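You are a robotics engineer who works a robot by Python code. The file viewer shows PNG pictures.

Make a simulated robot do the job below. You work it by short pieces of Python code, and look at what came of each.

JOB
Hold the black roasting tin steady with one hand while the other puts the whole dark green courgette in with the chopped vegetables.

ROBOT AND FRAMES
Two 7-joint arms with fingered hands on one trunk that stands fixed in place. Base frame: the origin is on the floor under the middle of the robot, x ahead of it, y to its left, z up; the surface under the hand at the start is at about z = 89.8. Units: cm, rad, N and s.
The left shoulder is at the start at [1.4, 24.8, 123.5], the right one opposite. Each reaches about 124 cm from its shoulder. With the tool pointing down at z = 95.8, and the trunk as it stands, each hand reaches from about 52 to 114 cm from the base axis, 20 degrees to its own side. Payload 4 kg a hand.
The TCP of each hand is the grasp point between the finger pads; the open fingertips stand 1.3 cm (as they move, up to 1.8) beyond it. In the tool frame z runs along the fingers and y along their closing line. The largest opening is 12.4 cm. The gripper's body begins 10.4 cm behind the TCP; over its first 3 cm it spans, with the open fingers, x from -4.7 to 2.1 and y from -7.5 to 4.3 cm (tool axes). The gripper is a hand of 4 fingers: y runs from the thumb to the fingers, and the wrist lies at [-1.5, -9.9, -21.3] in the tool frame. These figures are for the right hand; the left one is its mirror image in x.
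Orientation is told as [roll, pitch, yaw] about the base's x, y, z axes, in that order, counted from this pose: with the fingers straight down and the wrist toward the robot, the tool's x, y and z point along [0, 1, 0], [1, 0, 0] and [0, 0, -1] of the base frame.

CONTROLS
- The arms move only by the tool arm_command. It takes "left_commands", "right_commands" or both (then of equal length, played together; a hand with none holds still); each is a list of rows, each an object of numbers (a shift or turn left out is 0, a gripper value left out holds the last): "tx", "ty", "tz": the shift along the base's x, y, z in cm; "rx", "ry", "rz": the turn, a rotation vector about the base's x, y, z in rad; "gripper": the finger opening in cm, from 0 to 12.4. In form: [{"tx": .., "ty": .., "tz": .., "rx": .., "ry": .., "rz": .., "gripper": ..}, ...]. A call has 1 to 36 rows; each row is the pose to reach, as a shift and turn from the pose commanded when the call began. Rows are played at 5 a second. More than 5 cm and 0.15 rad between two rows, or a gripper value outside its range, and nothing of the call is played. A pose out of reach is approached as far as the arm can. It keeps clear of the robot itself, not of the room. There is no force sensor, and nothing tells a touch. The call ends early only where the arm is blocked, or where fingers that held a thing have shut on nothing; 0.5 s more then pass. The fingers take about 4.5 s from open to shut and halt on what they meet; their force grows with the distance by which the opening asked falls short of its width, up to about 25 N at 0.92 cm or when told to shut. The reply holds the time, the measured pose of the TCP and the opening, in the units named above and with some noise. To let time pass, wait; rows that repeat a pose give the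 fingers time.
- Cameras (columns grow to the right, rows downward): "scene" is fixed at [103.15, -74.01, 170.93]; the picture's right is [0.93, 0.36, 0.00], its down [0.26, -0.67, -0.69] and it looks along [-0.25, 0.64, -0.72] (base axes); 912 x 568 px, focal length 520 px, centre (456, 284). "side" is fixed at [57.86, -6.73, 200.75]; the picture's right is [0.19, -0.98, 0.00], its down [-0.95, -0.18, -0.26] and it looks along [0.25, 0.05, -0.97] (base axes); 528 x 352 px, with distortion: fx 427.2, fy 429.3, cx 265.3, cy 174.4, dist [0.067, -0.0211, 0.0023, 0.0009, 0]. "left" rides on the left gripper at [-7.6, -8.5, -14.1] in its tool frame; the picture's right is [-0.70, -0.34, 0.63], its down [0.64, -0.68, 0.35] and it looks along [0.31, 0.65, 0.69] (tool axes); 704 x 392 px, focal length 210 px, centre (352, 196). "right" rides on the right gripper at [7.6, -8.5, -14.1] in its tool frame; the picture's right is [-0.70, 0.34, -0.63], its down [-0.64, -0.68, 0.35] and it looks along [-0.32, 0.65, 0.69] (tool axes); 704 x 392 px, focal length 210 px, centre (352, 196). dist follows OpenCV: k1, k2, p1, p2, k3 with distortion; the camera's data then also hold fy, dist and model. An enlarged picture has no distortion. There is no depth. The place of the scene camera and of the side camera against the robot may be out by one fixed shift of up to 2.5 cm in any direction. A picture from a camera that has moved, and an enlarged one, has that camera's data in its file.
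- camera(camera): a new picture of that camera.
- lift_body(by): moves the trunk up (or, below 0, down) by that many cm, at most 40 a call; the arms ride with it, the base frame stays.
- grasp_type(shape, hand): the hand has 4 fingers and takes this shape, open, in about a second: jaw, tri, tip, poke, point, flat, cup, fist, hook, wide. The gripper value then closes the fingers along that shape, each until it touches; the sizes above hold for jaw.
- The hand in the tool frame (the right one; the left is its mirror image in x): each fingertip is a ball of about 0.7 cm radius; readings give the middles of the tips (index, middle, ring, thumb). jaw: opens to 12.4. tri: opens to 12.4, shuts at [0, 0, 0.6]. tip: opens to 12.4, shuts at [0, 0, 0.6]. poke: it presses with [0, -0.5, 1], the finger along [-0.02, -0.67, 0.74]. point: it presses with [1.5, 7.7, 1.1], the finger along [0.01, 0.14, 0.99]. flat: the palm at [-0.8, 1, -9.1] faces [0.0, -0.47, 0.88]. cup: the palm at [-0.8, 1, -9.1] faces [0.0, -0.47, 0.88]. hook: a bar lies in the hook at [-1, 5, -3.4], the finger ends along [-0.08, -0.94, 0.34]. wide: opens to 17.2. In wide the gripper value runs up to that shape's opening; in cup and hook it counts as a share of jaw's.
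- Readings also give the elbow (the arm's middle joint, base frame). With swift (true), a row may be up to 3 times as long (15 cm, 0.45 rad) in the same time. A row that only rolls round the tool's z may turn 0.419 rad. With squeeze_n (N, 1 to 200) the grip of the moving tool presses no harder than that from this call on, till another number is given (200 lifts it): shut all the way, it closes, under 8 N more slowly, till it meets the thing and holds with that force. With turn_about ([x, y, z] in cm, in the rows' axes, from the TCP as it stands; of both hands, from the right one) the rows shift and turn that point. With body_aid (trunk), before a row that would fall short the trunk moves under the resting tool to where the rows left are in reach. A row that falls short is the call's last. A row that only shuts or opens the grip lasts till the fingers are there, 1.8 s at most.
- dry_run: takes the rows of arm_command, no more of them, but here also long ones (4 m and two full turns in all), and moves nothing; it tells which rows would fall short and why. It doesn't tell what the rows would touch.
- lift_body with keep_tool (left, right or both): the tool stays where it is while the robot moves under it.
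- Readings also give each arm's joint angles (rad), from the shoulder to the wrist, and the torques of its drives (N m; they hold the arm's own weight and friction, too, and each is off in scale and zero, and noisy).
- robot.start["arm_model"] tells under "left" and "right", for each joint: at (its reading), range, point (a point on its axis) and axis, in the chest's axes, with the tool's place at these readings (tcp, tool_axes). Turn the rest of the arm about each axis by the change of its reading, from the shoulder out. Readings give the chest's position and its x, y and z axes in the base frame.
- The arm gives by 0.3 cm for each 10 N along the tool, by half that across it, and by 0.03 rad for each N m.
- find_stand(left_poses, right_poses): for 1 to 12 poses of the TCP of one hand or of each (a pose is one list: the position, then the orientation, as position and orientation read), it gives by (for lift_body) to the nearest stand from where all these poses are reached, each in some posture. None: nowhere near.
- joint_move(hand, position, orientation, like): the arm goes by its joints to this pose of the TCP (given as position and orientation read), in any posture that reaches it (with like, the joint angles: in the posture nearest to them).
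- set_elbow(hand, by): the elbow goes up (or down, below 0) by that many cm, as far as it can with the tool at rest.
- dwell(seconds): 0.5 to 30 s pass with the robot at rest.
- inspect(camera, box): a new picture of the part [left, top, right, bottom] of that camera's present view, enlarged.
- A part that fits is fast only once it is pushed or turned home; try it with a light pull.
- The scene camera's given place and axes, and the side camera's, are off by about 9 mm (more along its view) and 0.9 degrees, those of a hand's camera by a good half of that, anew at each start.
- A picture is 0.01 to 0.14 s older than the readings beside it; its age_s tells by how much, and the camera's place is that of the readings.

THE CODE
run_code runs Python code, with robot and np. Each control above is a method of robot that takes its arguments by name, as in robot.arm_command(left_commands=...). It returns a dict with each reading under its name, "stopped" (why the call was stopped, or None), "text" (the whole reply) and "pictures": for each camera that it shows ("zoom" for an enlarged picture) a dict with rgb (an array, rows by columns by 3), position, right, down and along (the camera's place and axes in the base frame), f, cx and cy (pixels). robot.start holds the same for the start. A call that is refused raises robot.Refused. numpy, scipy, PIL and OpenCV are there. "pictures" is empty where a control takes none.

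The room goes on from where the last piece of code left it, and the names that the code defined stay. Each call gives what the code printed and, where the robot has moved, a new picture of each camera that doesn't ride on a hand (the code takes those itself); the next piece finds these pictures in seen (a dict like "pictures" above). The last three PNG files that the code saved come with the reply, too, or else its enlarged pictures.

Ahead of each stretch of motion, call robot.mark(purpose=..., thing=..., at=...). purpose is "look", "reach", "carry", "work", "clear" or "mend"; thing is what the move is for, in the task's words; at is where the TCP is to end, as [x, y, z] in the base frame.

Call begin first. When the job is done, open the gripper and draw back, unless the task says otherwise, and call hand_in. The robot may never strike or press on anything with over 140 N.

Request:
begin()

```text
The code runs in /workdir/runs/start0.
t: 0.0
left_position: [80.55, 34.59, 123.13]
left_orientation: [0.001, 0.002, 0.002]
left_gripper_width: 12.36
left_shape: jaw
left_fingertips: [[-0.77, 6.89, 0.5], [0.92, 6.85, 0.48], [2.61, 7.01, 0.01], [-0.01, -6.89, 0.07]]
left_joint angles: [1.105, 0.4, -0.18, 1.67, 0.489, -2.019, 0.227]
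left_joint torques: [39.26, 3.65, 4.2, 8.97, 0.41, 0.19, 0.26]
left_elbow: [45.79, 44.3, 104.39]
right_position: [80.59, -33.15, 123.49]
right_orientation: [0.0, 0.003, 0.0]
right_gripper_width: 12.37
right_shape: jaw
right_fingertips: [[0.76, 6.89, 0.51], [-1.0, 6.91, 0.54], [-2.67, 6.96, 0.02], [0.02, -6.92, 0.13]]
right_joint angles: [1.531, 0.866, -1.044, 1.67, -2.011, 1.566, -2.456]
right_joint torques: [33.42, 0.83, 19.38, 0.08, -0.54, -0.48, 0.05]
right_elbow: [37.88, -62.13, 123.21]
trunk travel left (down, up): [-39.1, 8.7]
chest position: [-1.85, -0.07, 123.34]
chest axes: [[0.9997, -0.0002, -0.0251], [0.0002, 1.0, 0.0009], [0.0251, -0.0009, 0.9997]]
at 0 s; pictures: scene, side
```

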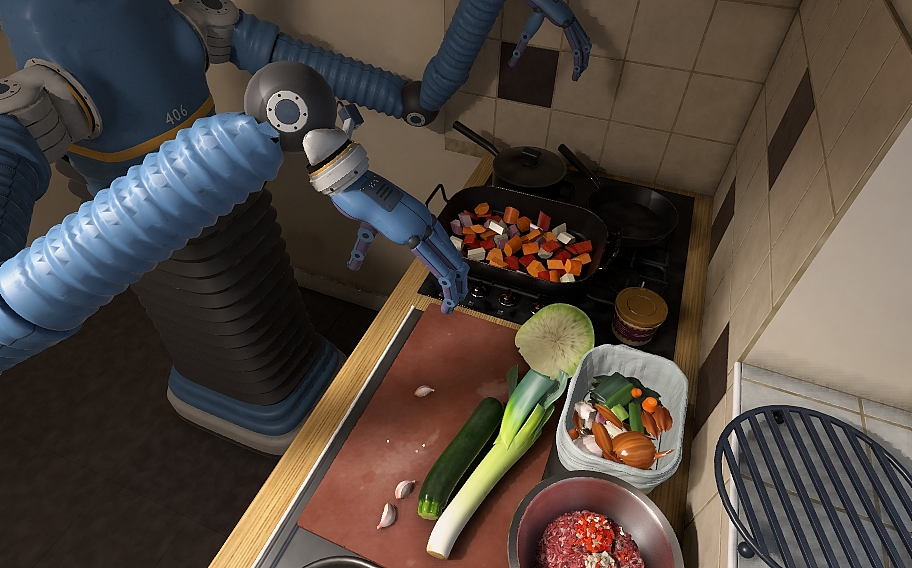

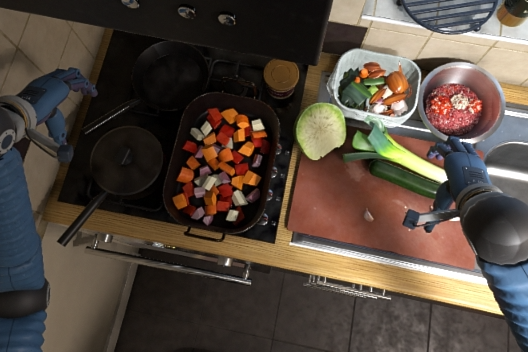

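```python
from PIL import Image
import json
print(robot.start.keys())
print(robot.start['arm_model'])
for k,v in robot.start['pictures'].items():
    print(k,{a:b for a,b in v.items() if a!='rgb'})
P={}
def insp(cam,box,name):
    r=robot.inspect(camera=cam,box=box)
    p=r['pictures']['zoom']
    P[name]=p
    Image.fromarray(p['rgb']).save(name+'.png')
    print(name,p['rgb'].shape,{a:b for a,b in p.items() if a!='rgb'})
    return p
insp('scene',[400,130,680,330],'sc_tin')
insp('scene',[360,340,640,568],'sc_cou')
insp('side',[130,70,330,260],'si_tin')
```

```text
dict_keys(['stopped', 'text', 't', 'left_position', 'left_orientation', 'left_gripper_width', 'left_shape', 'left_fingertips', 'left_joint angles', 'left_joint torques', 'left_elbow', 'right_position', 'right_orientation', 'right_gripper_width', 'right_shape', 'right_fingertips', 'right_joint angles', 'right_joint torques', 'right_elbow', 'trunk travel left (down, up)', 'chest position', 'chest axes', 'pictures', 'arm_model'])
{'left': {'at': [1.10514, 0.4002, -0.17942, 1.67045, 0.48852, -2.01917, 0.22637], 'range': [[-1.15192, 2.96706], [-0.40143, 2.56563], [-2.56563, 2.56563], [0.03491, 2.51327], [-2.86234, 2.86234], [-2.00713, 2.00713], [-3.00197, 3.00197]], 'point': [[3.31, 16.38, 0.18], [3.31, 24.91, 0.17], [16.18, 30.98, -6.21], [48.05, 44.55, -17.99], [57.6, 42.81, -5.54], [71.13, 36.23, 23.42], [74.57, 36.23, 19.13]], 'axis': [[0.0, -1.0, 0.0009], [0.4439, 0.0008, 0.8961], [-0.8253, -0.3892, 0.4092], [0.2642, -0.9065, -0.3294], [-0.4145, 0.2016, -0.8874], [-0.1754, -0.9746, -0.1395], [-0.625, 0.0007, 0.7806]], 'slides': [False, False, False, False, False, False, False], 'tcp': [81.66, 34.71, 2.4], 'tool_axes': [[0.0002, 1.0, -0.0008], [0.9996, -0.0002, 0.0294], [0.0294, -0.0008, -0.9996]]}, 'right':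 {'at': [1.5303, 0.86586, -1.04336, 1.6708, -2.00992, 1.56591, -2.45603], 'range': [[-1.15192, 2.96706], [-0.40143, 2.56563], [-2.56563, 2.56563], [0.03491, 2.51327], [-2.86234, 2.86234], [-2.00713, 2.00713], [-3.00197, 3.00197]], 'point': [[3.31, -16.17, 0.21], [3.31, -24.7, 0.22], [13.41, -36.58, -0.13], [39.45, -62.26, 0.83], [51.38, -55.09, 8.28], [71.21, -34.41, 23.93], [74.64, -34.42, 19.63]], 'axis': [[0.0, -1.0, 0.0009], [-0.035, -0.0009, -0.9994], [0.6476, -0.7616, -0.022], [-0.3529, -0.3254, 0.8773], [0.6073, 0.6336, 0.4793], [-0.4942, 0.7737, -0.3964], [0.6249, -0.0008, -0.7807]], 'slides': [False, False, False, False, False, False, False], 'tcp': [81.73, -32.93, 2.9], 'tool_axes': [[0.0001, 1.0, -0.001], [0.9996, -0.0001, 0.0293], [0.0293, -0.001, -0.9996]]}}
scene {'position': array([103.15, -74.01, 170.93]), 'right': array([0.9316, 0.3636, 0.    ]), 'down': array([ 0.2632, -0.6744, -0.6898]), 'along': array([-0.2508,  0.6426, -0.724 ]), 'f': 520.4, 'cx': 456.0, 'cy': 284.0, 'age_s': 0.041}
right {'position': array([ 72.05, -25.52, 137.63]), 'right': array([ 0.3379, -0.6967,  0.6329]), 'down': array([-0.6815, -0.6449, -0.3461]), 'along': array([ 0.6492, -0.3144, -0.6927]), 'f': 210.5, 'cx': 352.0, 'cy': 196.0, 'age_s': 0.046}
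left {'position': array([ 71.97,  26.85, 137.19]), 'right': array([-0.3382, -0.6953, -0.6341]), 'down': array([-0.6806,  0.6461, -0.3455]), 'along': array([ 0.65  ,  0.3147, -0.6918]), 'f': 210.5, 'cx': 352.0, 'cy': 196.0, 'age_s': 0.05}
side {'position': array([ 57.86,  -6.73, 200.75]), 'right': array([ 0.1892, -0.9819,  0.    ]), 'down': array([-0.9491, -0.1829, -0.2565]), 'along': array([ 0.2518,  0.0485, -0.9666]), 'f': 427.2, 'cx': 265.3, 'cy': 174.4, 'fy': 429.3, 'dist': array([ 0.067 , -0.0211,  0.0023,  0.0009,  0.    ]), 'model': 'radial', 'age_s': 0.047}
sc_tin (568, 912, 3) {'position': array([103.15, -74.01, 170.93]), 'right': array([0.9316, 0.3636, 0.    ]), 'down': array([ 0.2632, -0.6744, -0.6898]), 'along': array([-0.2508,  0.6426, -0.724 ]), 'f': 1478.0, 'cx': 217.4, 'cy': 437.4, 'age_s': 0.041}
sc_cou (568, 912, 3) {'position': array([103.15, -74.01, 170.93]), 'right': array([0.9316, 0.3636, 0.    ]), 'down': array([ 0.2632, -0.6744, -0.6898]), 'along': array([-0.2508,  0.6426, -0.724 ]), 'f': 1296.5, 'cx': 346.4, 'cy': -139.5, 'age_s': 0.041}
si_tin (354, 528, 3) {'position': array([ 57.86,  -6.73, 200.75]), 'right': array([ 0.1892, -0.9819,  0.    ]), 'down': array([-0.9491, -0.1829, -0.2565]), 'along': array([ 0.2518,  0.0485, -0.9666]), 'f': 802.5, 'cx': 329.7, 'cy': 194.7, 'age_s': 0.047}
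at 0 s; pictures: sc_tin.png, sc_cou.png, si_tin.png
```

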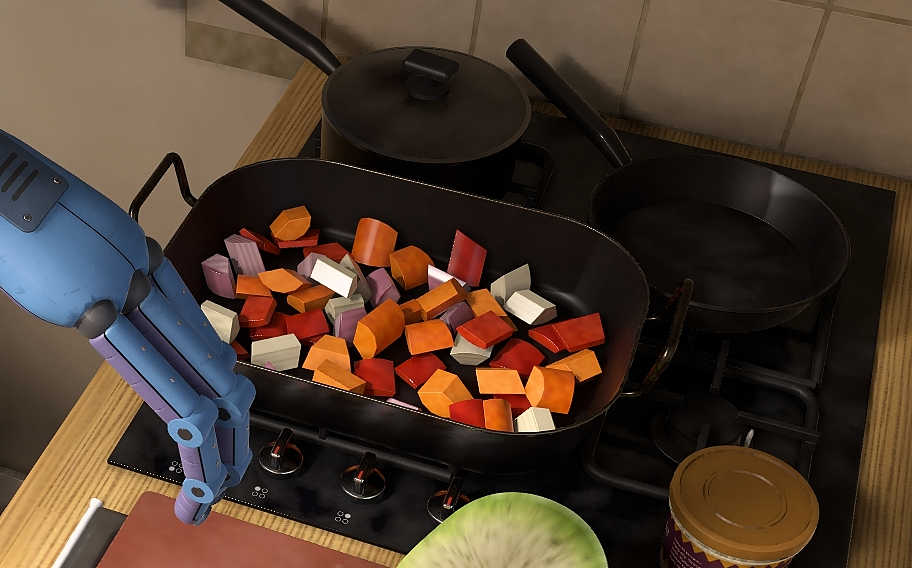

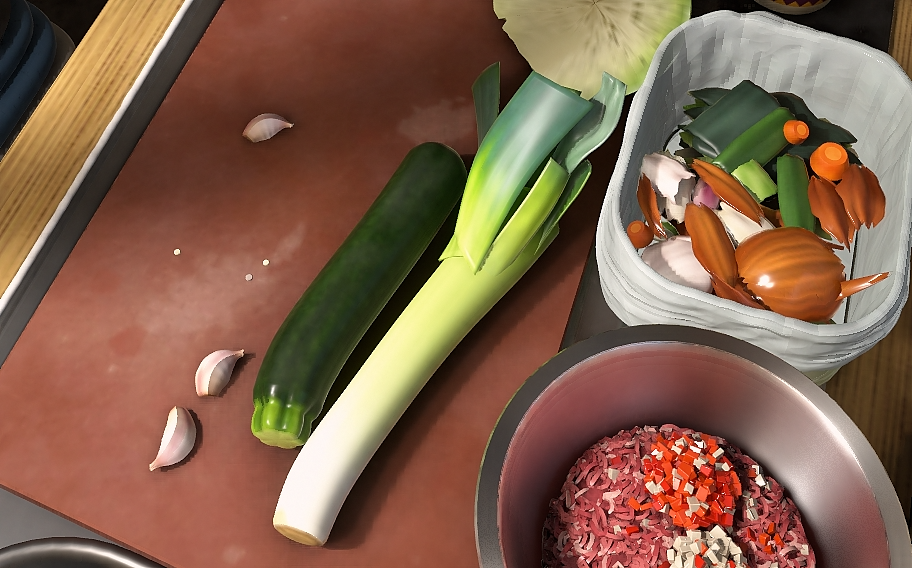

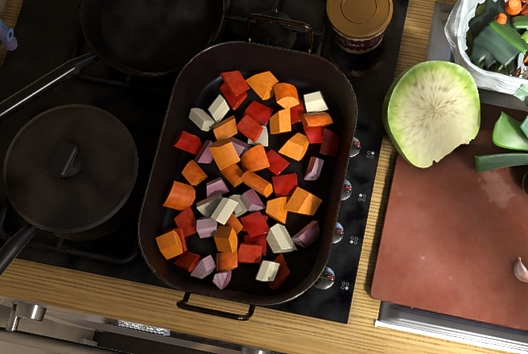

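```python
def cam(c,name,scale=2):
    r=robot.camera(camera=c)
    p=r['pictures'][c]
    P[name]=p
    im=Image.fromarray(p['rgb'])
    im.resize((im.width*scale,im.height*scale),Image.LANCZOS).save(name+'.png')
    return p
cam('left','L0');cam('right','R0')
insp('side',[310,90,490,230],'si_cou')
im=Image.fromarray(P['si_cou']['rgb']); im.resize((im.width*2,im.height*2),Image.LANCZOS).save('si_cou.png')
```

```text
si_cou (354, 528, 3) {'position': array([ 57.86,  -6.73, 200.75]), 'right': array([ 0.1892, -0.9819,  0.    ]), 'down': array([-0.9491, -0.1829, -0.2565]), 'along': array([ 0.2518,  0.0485, -0.9666]), 'f': 1088.8, 'cx': -74.3, 'cy': 213.5, 'age_s': 0.047}
at 0 s; pictures: L0.png, R0.png, si_cou.png
```

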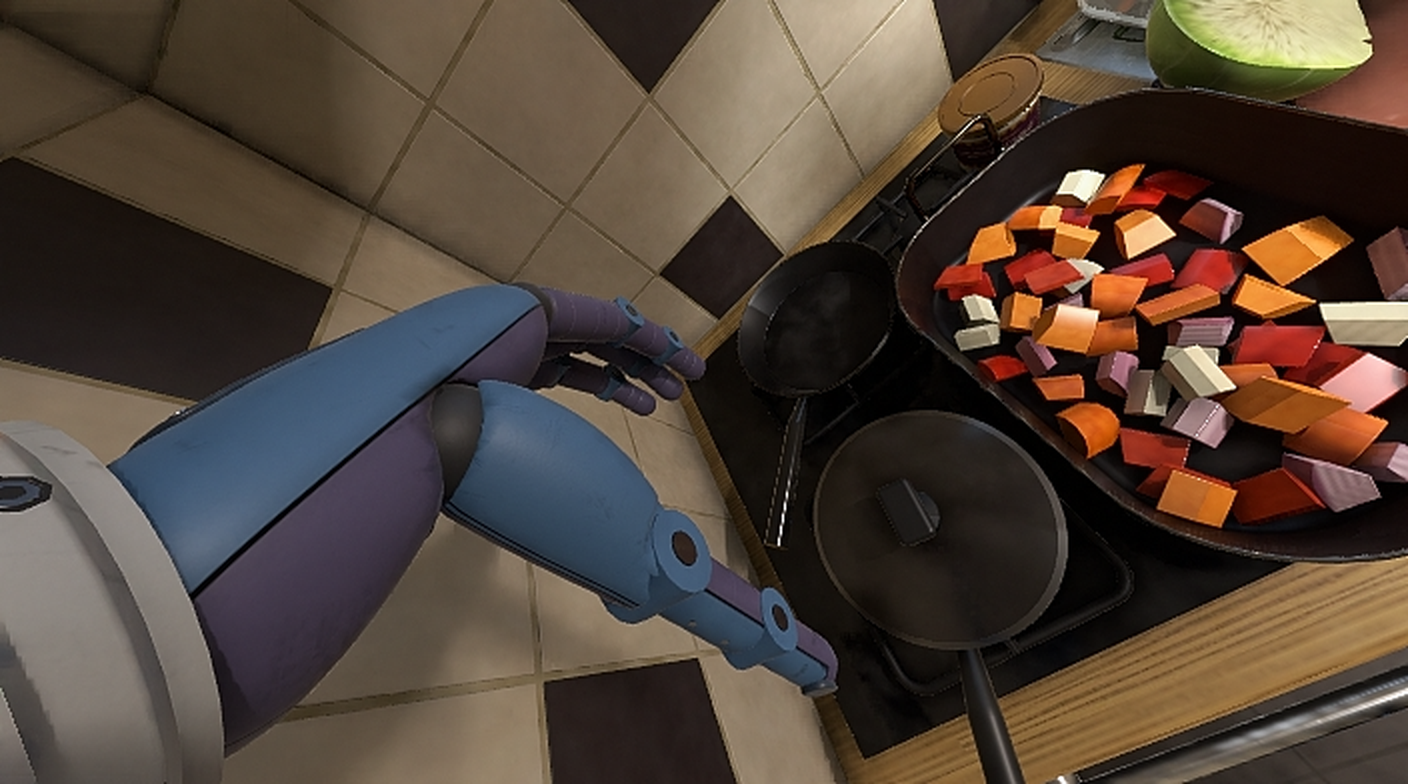

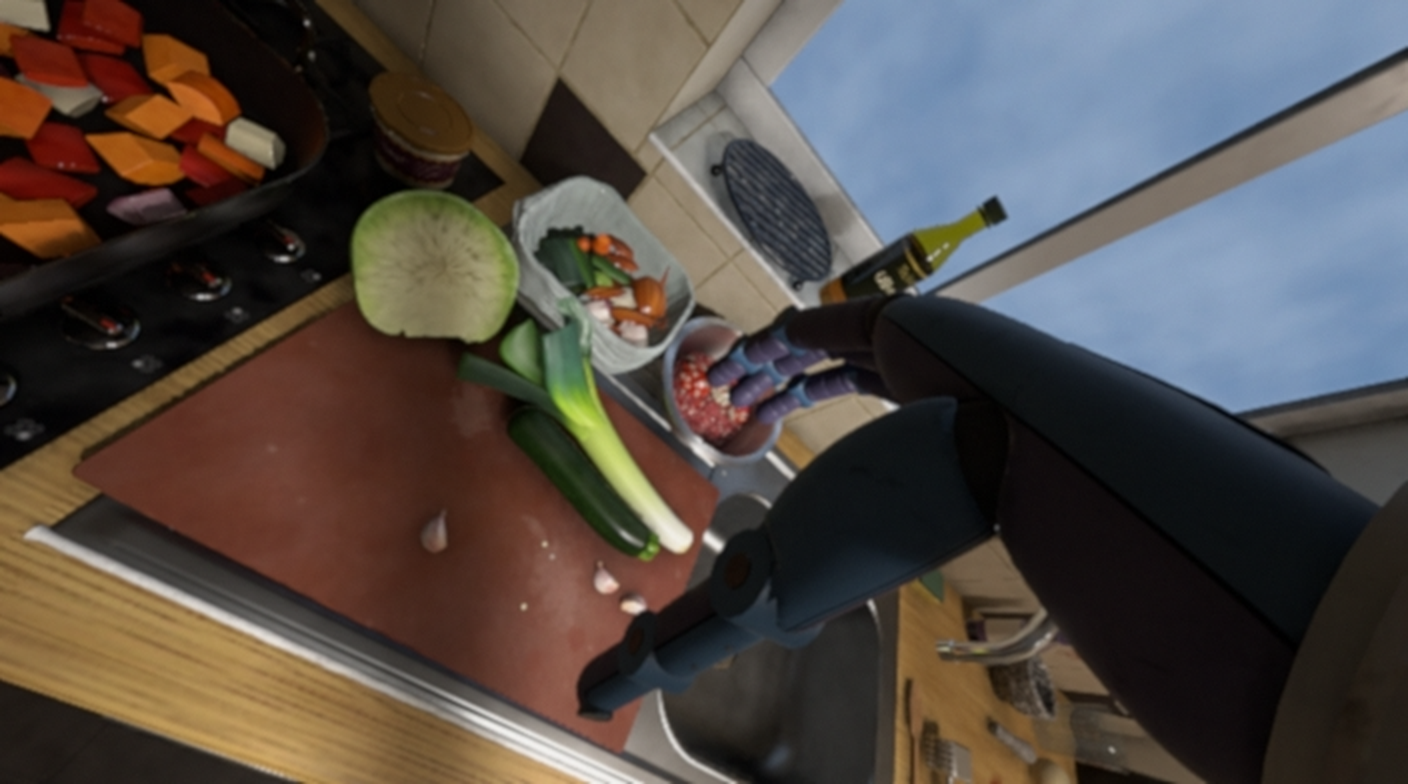

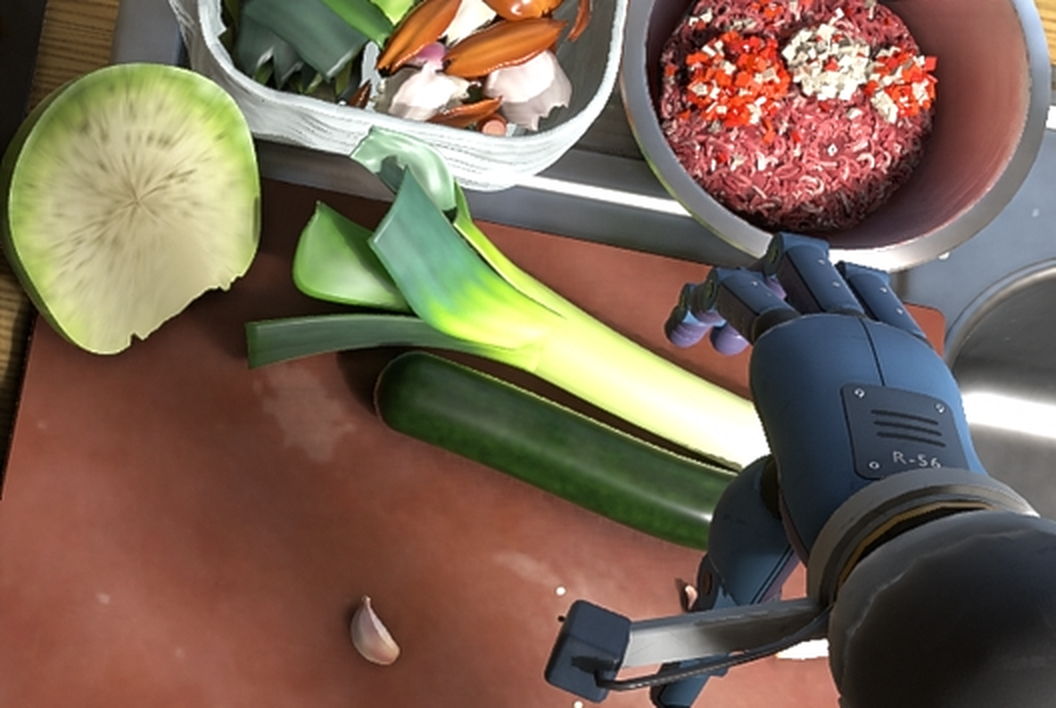

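```python
def insp(cam,box,name,scale=1,gamma=1.0):
    r=robot.inspect(camera=cam,box=box)
    p=r['pictures']['zoom']
    P[name]=p
    show(name,scale,gamma)
    print(name,p['rgb'].shape,{a:b for a,b in p.items() if a in('f','cx','cy')})
    return p
def show(name,scale=1,gamma=1.0):
    a=(255*(P[name]['rgb']/255.)**gamma).astype(np.uint8)
    im=Image.fromarray(a)
    im.resize((int(im.width*scale),int(im.height*scale)),Image.LANCZOS).save(name+'.png')
insp('right',[190,170,390,330],'R_cou',2,0.8)
insp('scene',[400,380,540,540],'sc_cou2',1.5)
insp('side',[345,140,455,230],'si_cou2',2.5)
```

```text
R_cou (392, 704, 3) {'f': 515.8, 'cx': 503.9, 'cy': 63.7}
sc_cou2 (568, 912, 3) {'f': 1847.5, 'cx': 406.3, 'cy': -340.8}
si_cou2 (354, 528, 3) {'f': 1695.6, 'cx': -265.1, 'cy': 135.4}
at 0 s; pictures: R_cou.png, sc_cou2.png, si_cou2.png
```

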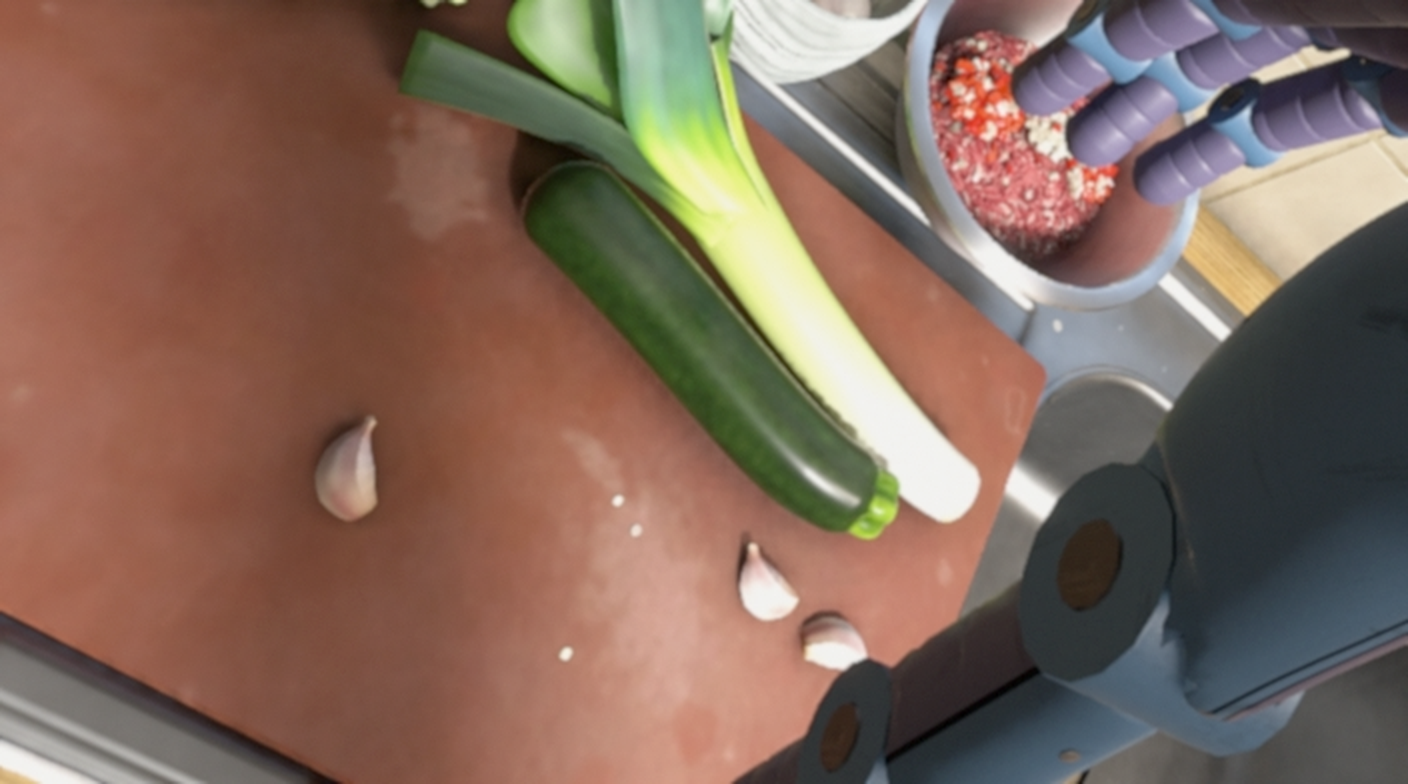

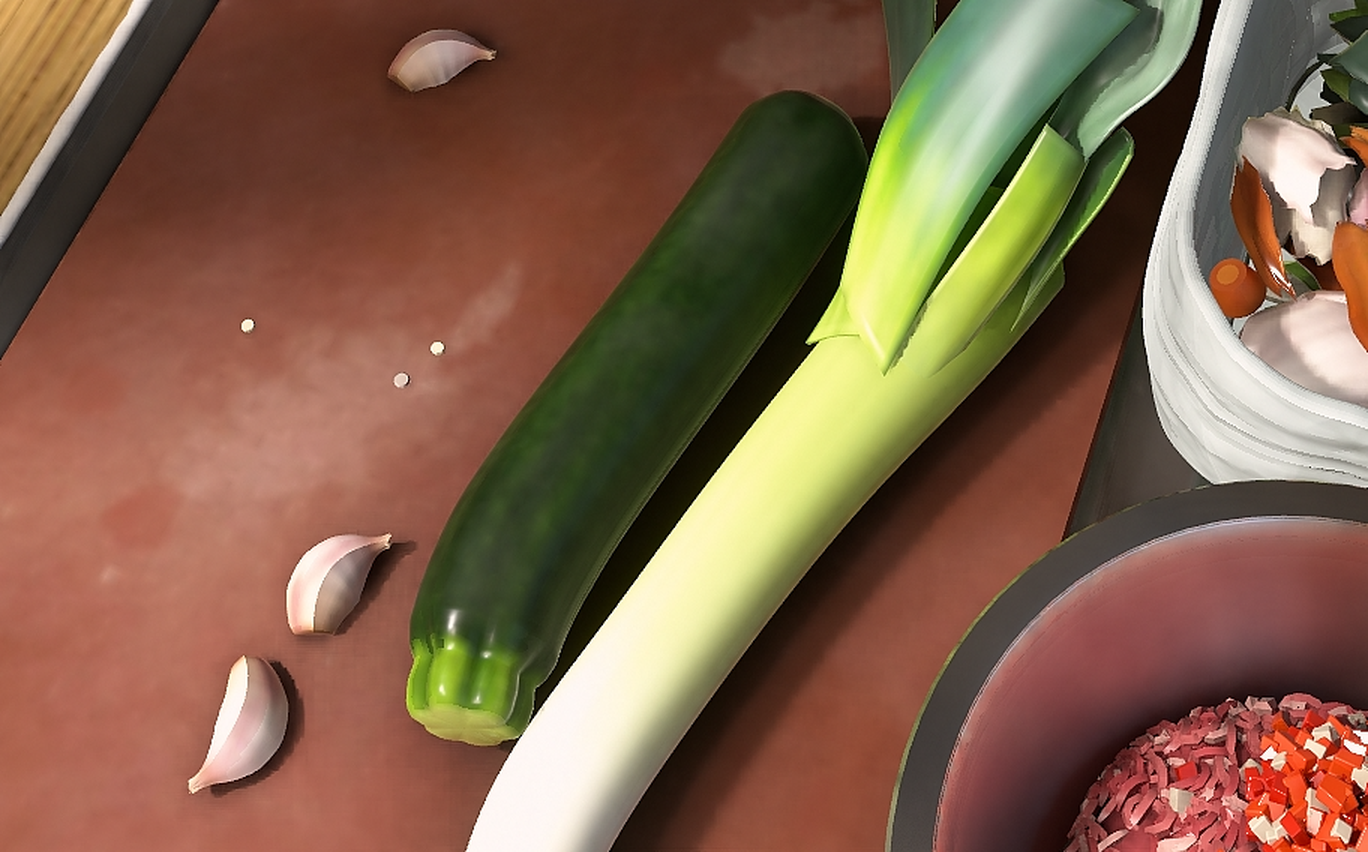

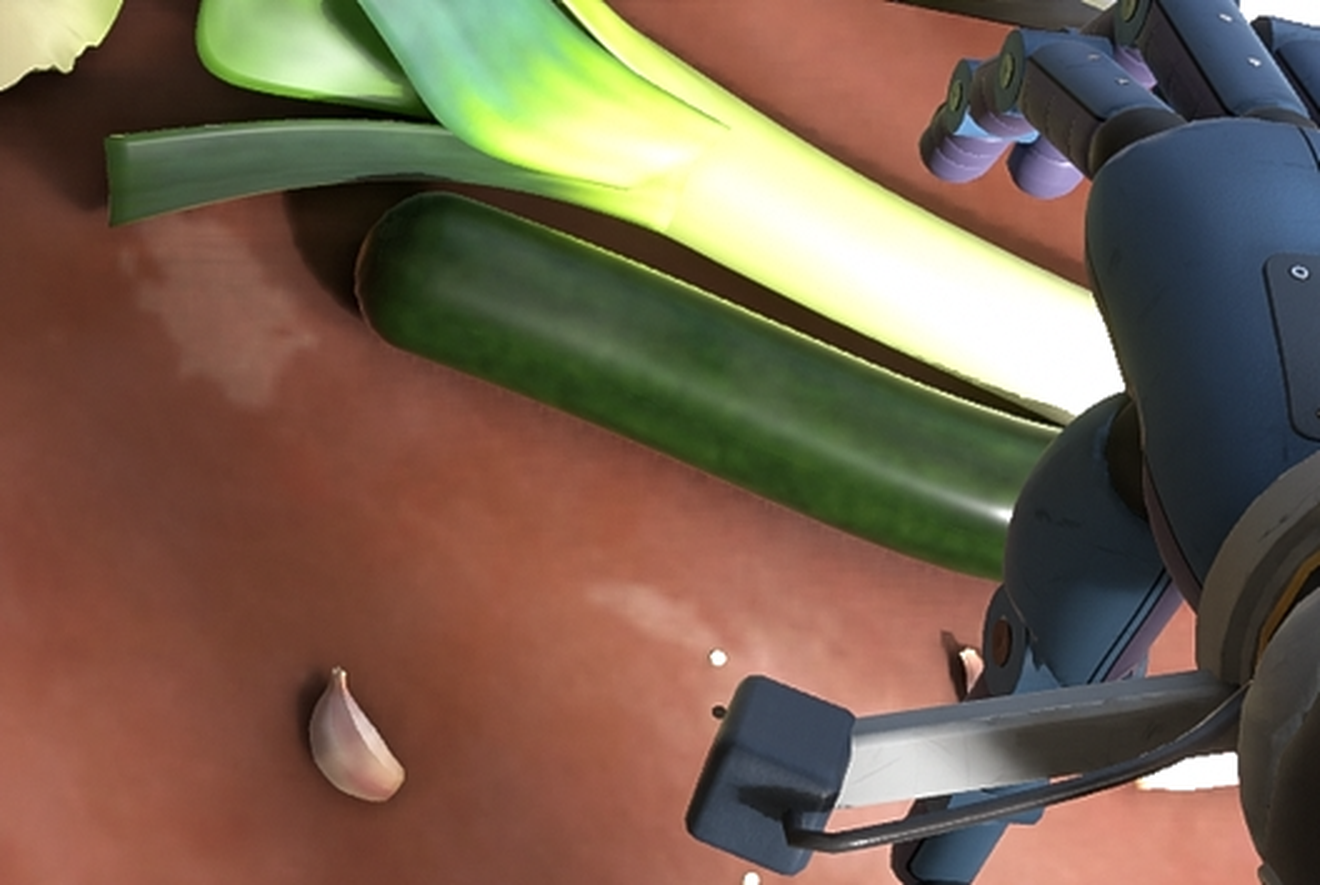

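```python
from scipy.spatial.transform import Rotation as Rot
R0=np.array([[0,1,0],[1,0,0],[0,0,-1.]]).T
def toolR(o): return Rot.from_euler('xyz',o).as_matrix()@R0
def proj(p,X):
    X=np.atleast_2d(np.array(X,float))-p['position']
    z=X@p['along']
    x=X@p['right']/z; y=X@p['down']/z
    if 'dist' in p:
        k1,k2,p1,p2,k3=p['dist']; r2=x*x+y*y; f=1+k1*r2+k2*r2*r2+k3*r2**3
        x,y=x*f+2*p1*x*y+p2*(r2+2*x*x), y*f+p1*(r2+2*y*y)+2*p2*x*y
    return np.c_[p['cx']+p['f']*x,p['cy']+p.get('fy',p['f'])*y]
def ray(p,u,v):
    d=p['along']+p['right']*(u-p['cx'])/p['f']+p['down']*(v-p['cy'])/p.get('fy',p['f'])
    return d/np.linalg.norm(d)
def atz(p,u,v,z):
    d=ray(p,u,v); return p['position']+d*(z-p['position'][2])/d[2]
def tri(obs):
    A=np.zeros((3,3));b=np.zeros(3)
    for p,u,v in obs:
        d=ray(p,u,v);M=np.eye(3)-np.outer(d,d);A+=M;b+=M@p['position']
    X=np.linalg.solve(A,b)
    return X,[round(float(np.linalg.norm(np.cross(X-p['position'],ray(p,u,v)))),2) for p,u,v in obs]
S=robot.start
tips={h:np.array(S[h+'_position'])+np.array(S[h+'_fingertips'])@toolR(S[h+'_orientation']).T for h in('left','right')}
from PIL import ImageDraw
def mark(name,pts,scale=1,gamma=1.0,r=None,out=None,col='yellow'):
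    a=(255*(P[name]['rgb']/255.)**gamma).astype(np.uint8)
    im=Image.fromarray(a); im=im.resize((int(im.width*scale),int(im.height*scale)),Image.LANCZOS)
    d=ImageDraw.Draw(im)
    for X in pts:
        u,v=proj(P[name],X)[0]*scale
        rr=2 if r is None else r*scale*P[name]['f']/((X-P[name]['position'])@P[name]['along'])
        if rr>0: d.ellipse([u-rr,v-rr,u+rr,v+rr],outline=col)
    im.save((out or name)+'.png')
insp('scene',[330,220,490,320],'sc_rt');mark('sc_rt',tips['right'],1.5,0.7,0.7)
insp('scene',[470,0,630,100],'sc_lt');mark('sc_lt',tips['left'],1.5,0.7,0.7)
insp('side',[10,60,150,175],'si_lt');mark('si_lt',tips['left'],2.5,0.6,0.7)
print(tips)
for n in ['sc_rt']: print(proj(P[n],tips['right'])*1.5)
print(proj(P['sc_lt'],tips['left'])*1.5,proj(P['si_lt'],tips['left'])*2.5,proj(P['si_cou2'],tips['right'])*2.5,proj(P['R_cou'],tips['right'])*2,proj(P['L0'],tips['left'])*2)
```

```text
sc_rt (568, 912, 3) {'f': 2955.9, 'cx': 717.3, 'cy': 363.5}
sc_lt (568, 912, 3) {'f': 2955.9, 'cx': -77.9, 'cy': 1613.1}
si_lt (354, 528, 3) {'f': 1330.3, 'cx': 815.1, 'cy': 352.3}
{'left': array([[ 87.4405099 ,  33.83427988, 122.61545126],
       [ 87.39717349,  35.52417575, 122.63722121],
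       [ 87.55473717,  37.21402341, 123.10859003],
       [ 73.6599074 ,  34.56628978, 123.07377017]]), 'right': array([[ 87.478439  , -32.39      , 122.95933233],
       [ 87.49834891, -34.15      , 122.92927246],
       [ 87.54990868, -35.82      , 123.44912012],
       [ 73.66964114, -33.13      , 123.38076055]])}
[[1112.10927952  606.04924598]
 [1069.88237557  690.75102303]
 [1030.28016874  749.26859595]
 [ 255.45956054  380.54955052]]
[[890.09227332 635.89270747]
 [903.42072002 606.23198343]
 [927.56211594 560.48834974]
 [359.20359625 517.30170102]] [[697.37978905 275.72313938]
 [632.91748958 265.37545594]
 [563.36179919 240.18097642]
 [496.8095667  773.06195256]] [[ 941.0470554   158.10345532]
 [1032.29982159  174.17975116]
 [1130.82628924  179.48227348]
 [ 919.01107574  867.45278844]] [[1040.79747605   80.91934153]
 [1094.57511909  133.04088782]
 [1161.19079976  171.44449437]
 [ 762.25377558  804.22654539]] [[688.04366327 373.50662625]
 [666.72874456 394.44642088]
 [639.43288114 409.36821254]
 [799.47425525 667.94512375]]
at 0 s; pictures: sc_rt.png, sc_lt.png, si_lt.png
```

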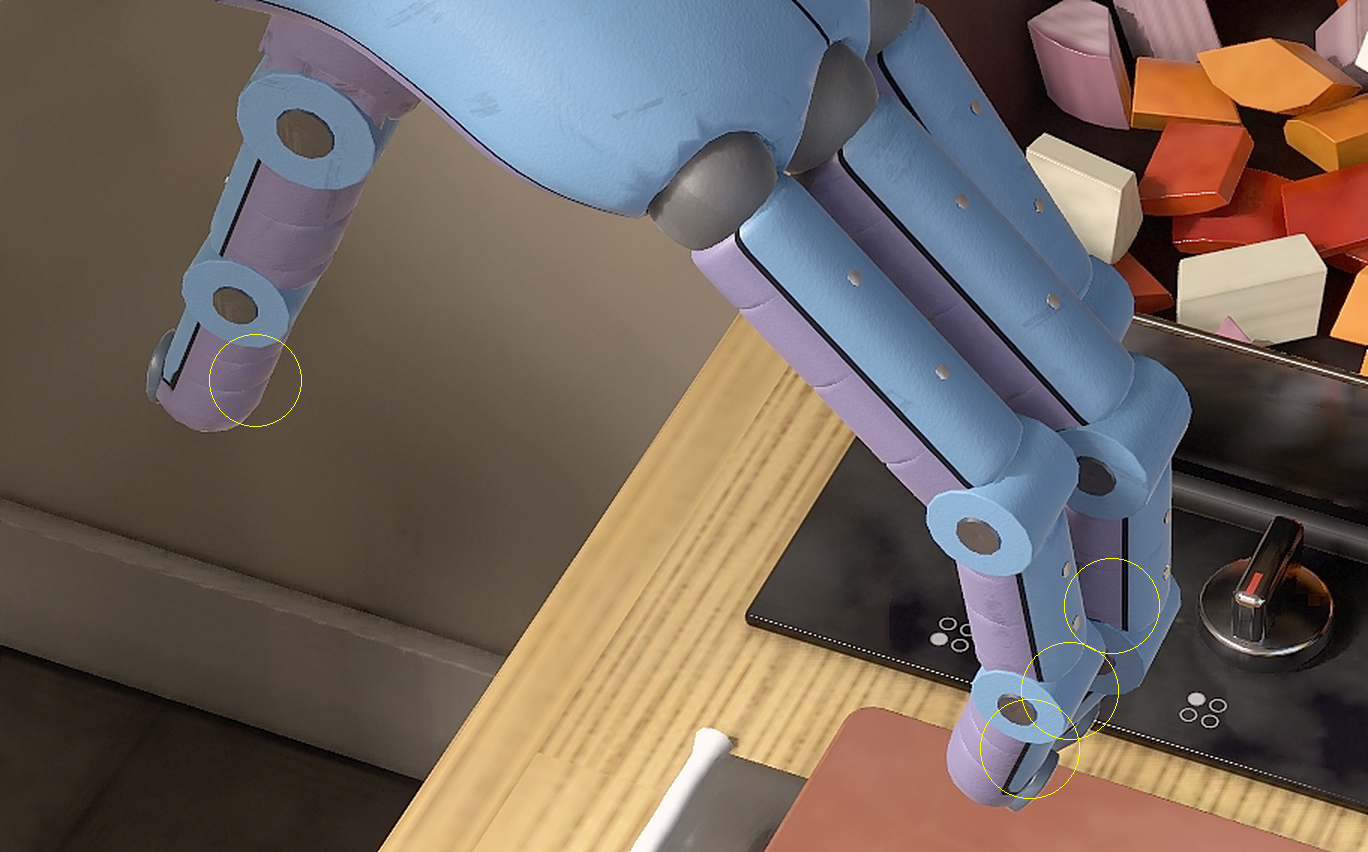

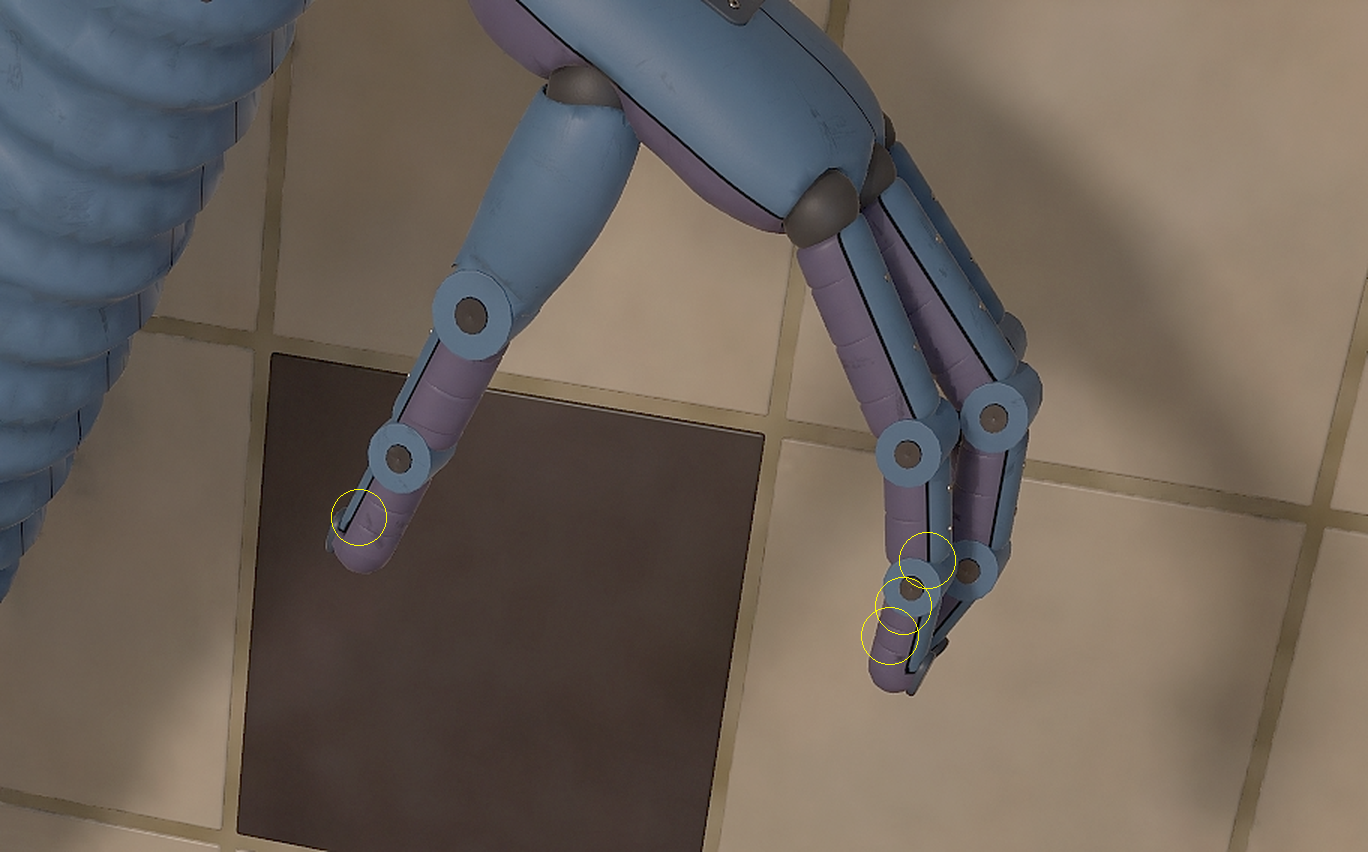

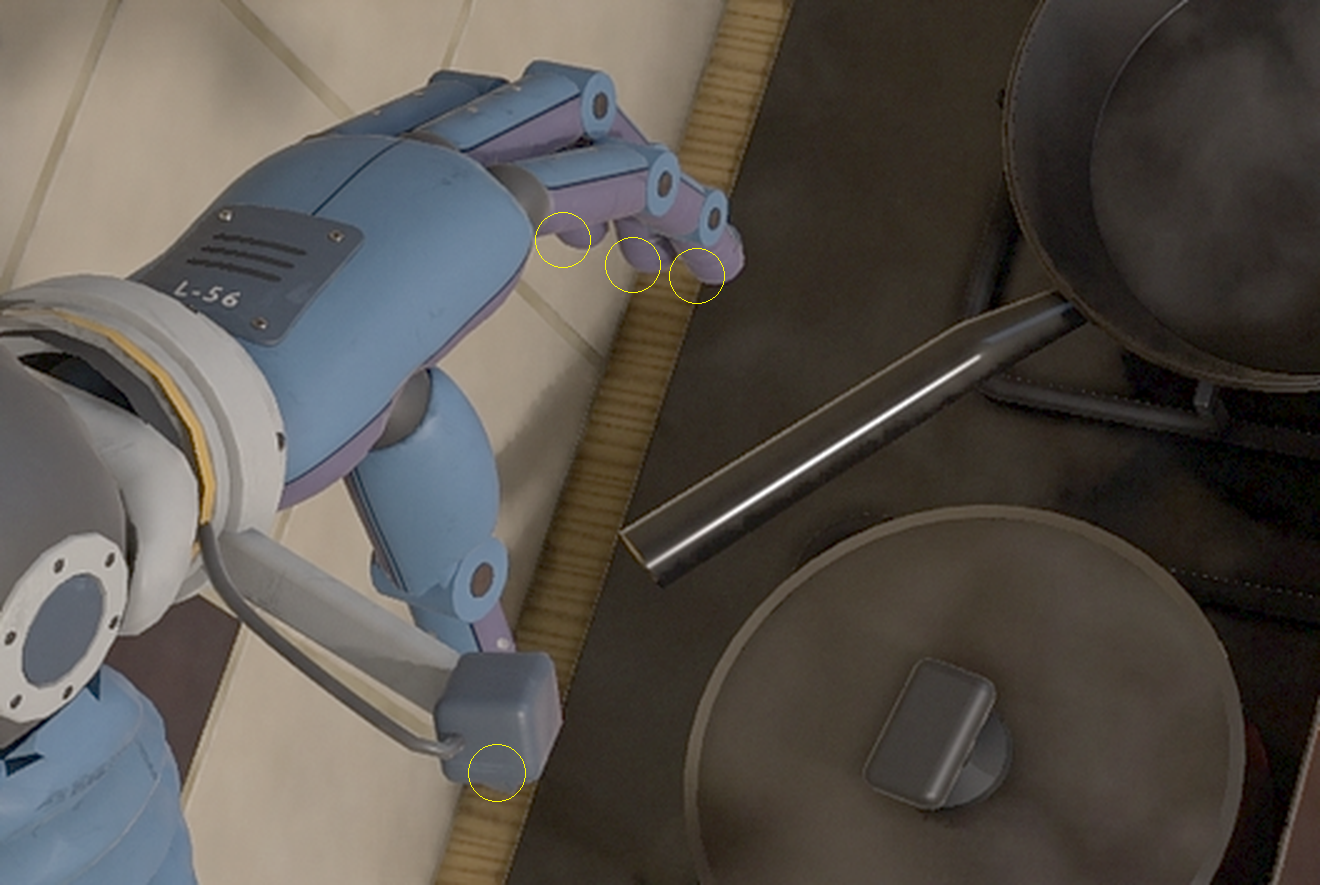

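```python
insp('side',[150,170,300,260],'si_near',2.5,0.6)
insp('side',[165,65,315,165],'si_far',2.5,0.6)
insp('left',[430,10,704,300],'L_tin',2,0.6)
```

```text
si_near (354, 528, 3) {'f': 1508.2, 'cx': 405.3, 'cy': 35.1}
si_far (354, 528, 3) {'f': 1507.4, 'cx': 352.8, 'cy': 385.1}
L_tin (392, 704, 3) {'f': 284.6, 'cx': 228.2, 'cy': 251.4}
at 0 s; pictures: si_near.png, si_far.png, L_tin.png
```

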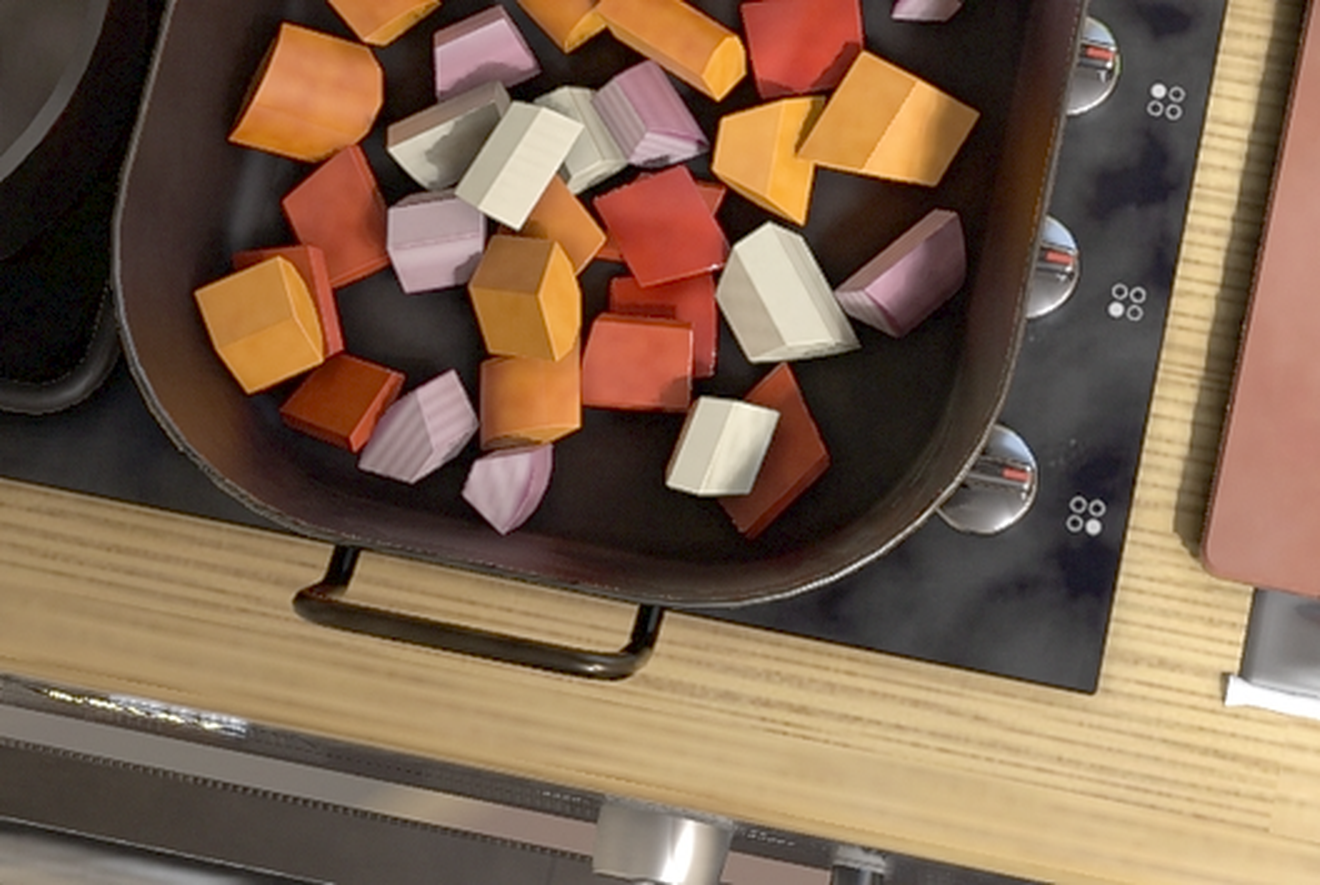

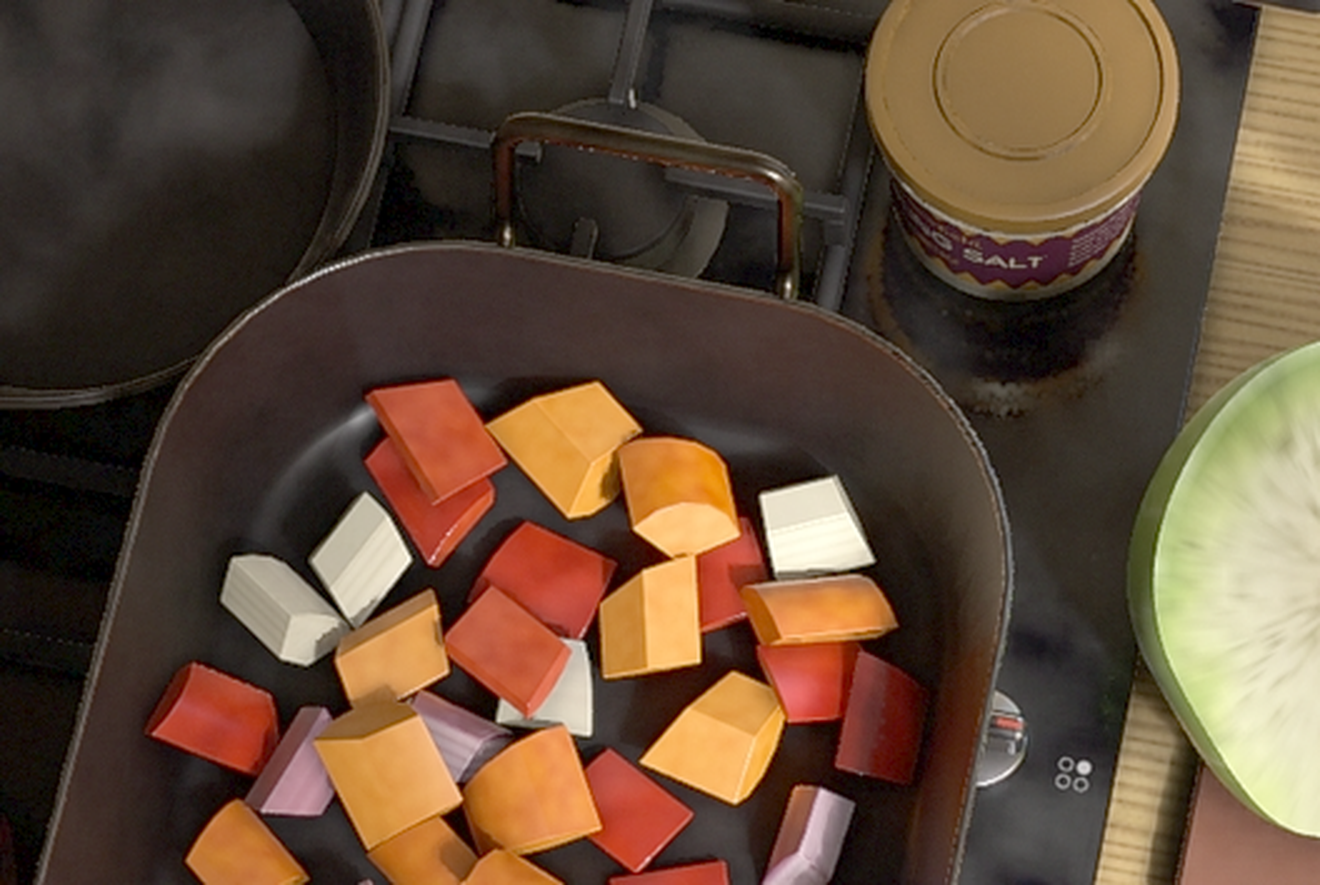

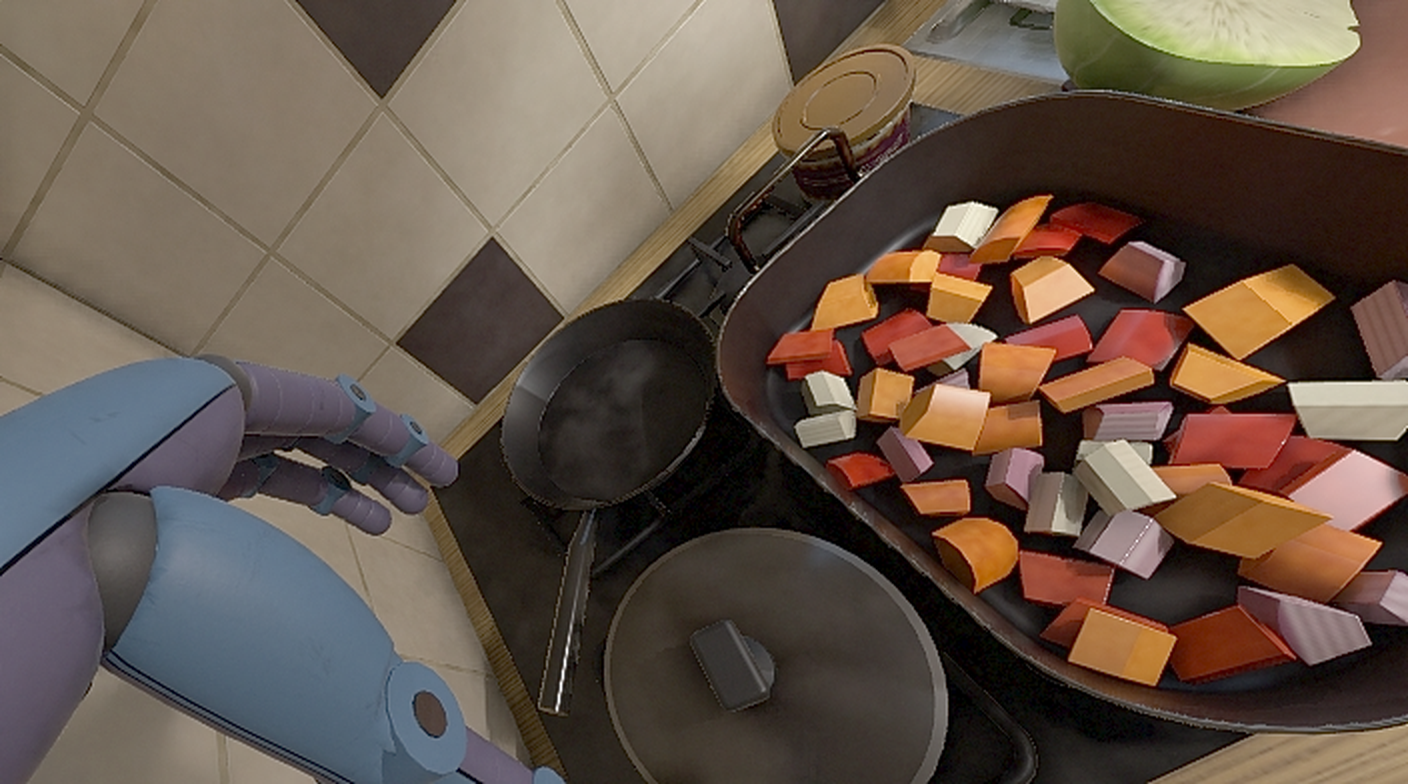

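```python
insp('scene',[410,160,560,260],'sc_near',1.5,0.6)
insp('scene',[500,190,680,320],'sc_far',1.5,0.6)
insp('right',[0,0,260,280],'R_tin',2,0.6)
```

```text
sc_near (568, 912, 3) {'f': 2955.9, 'cx': 291.3, 'cy': 704.3}
sc_far (568, 912, 3) {'f': 2273.8, 'cx': -129.5, 'cy': 410.7}
R_tin (392, 704, 3) {'f': 294.8, 'cx': 492.8, 'cy': 274.4}
at 0 s; pictures: sc_near.png, sc_far.png, R_tin.png
```

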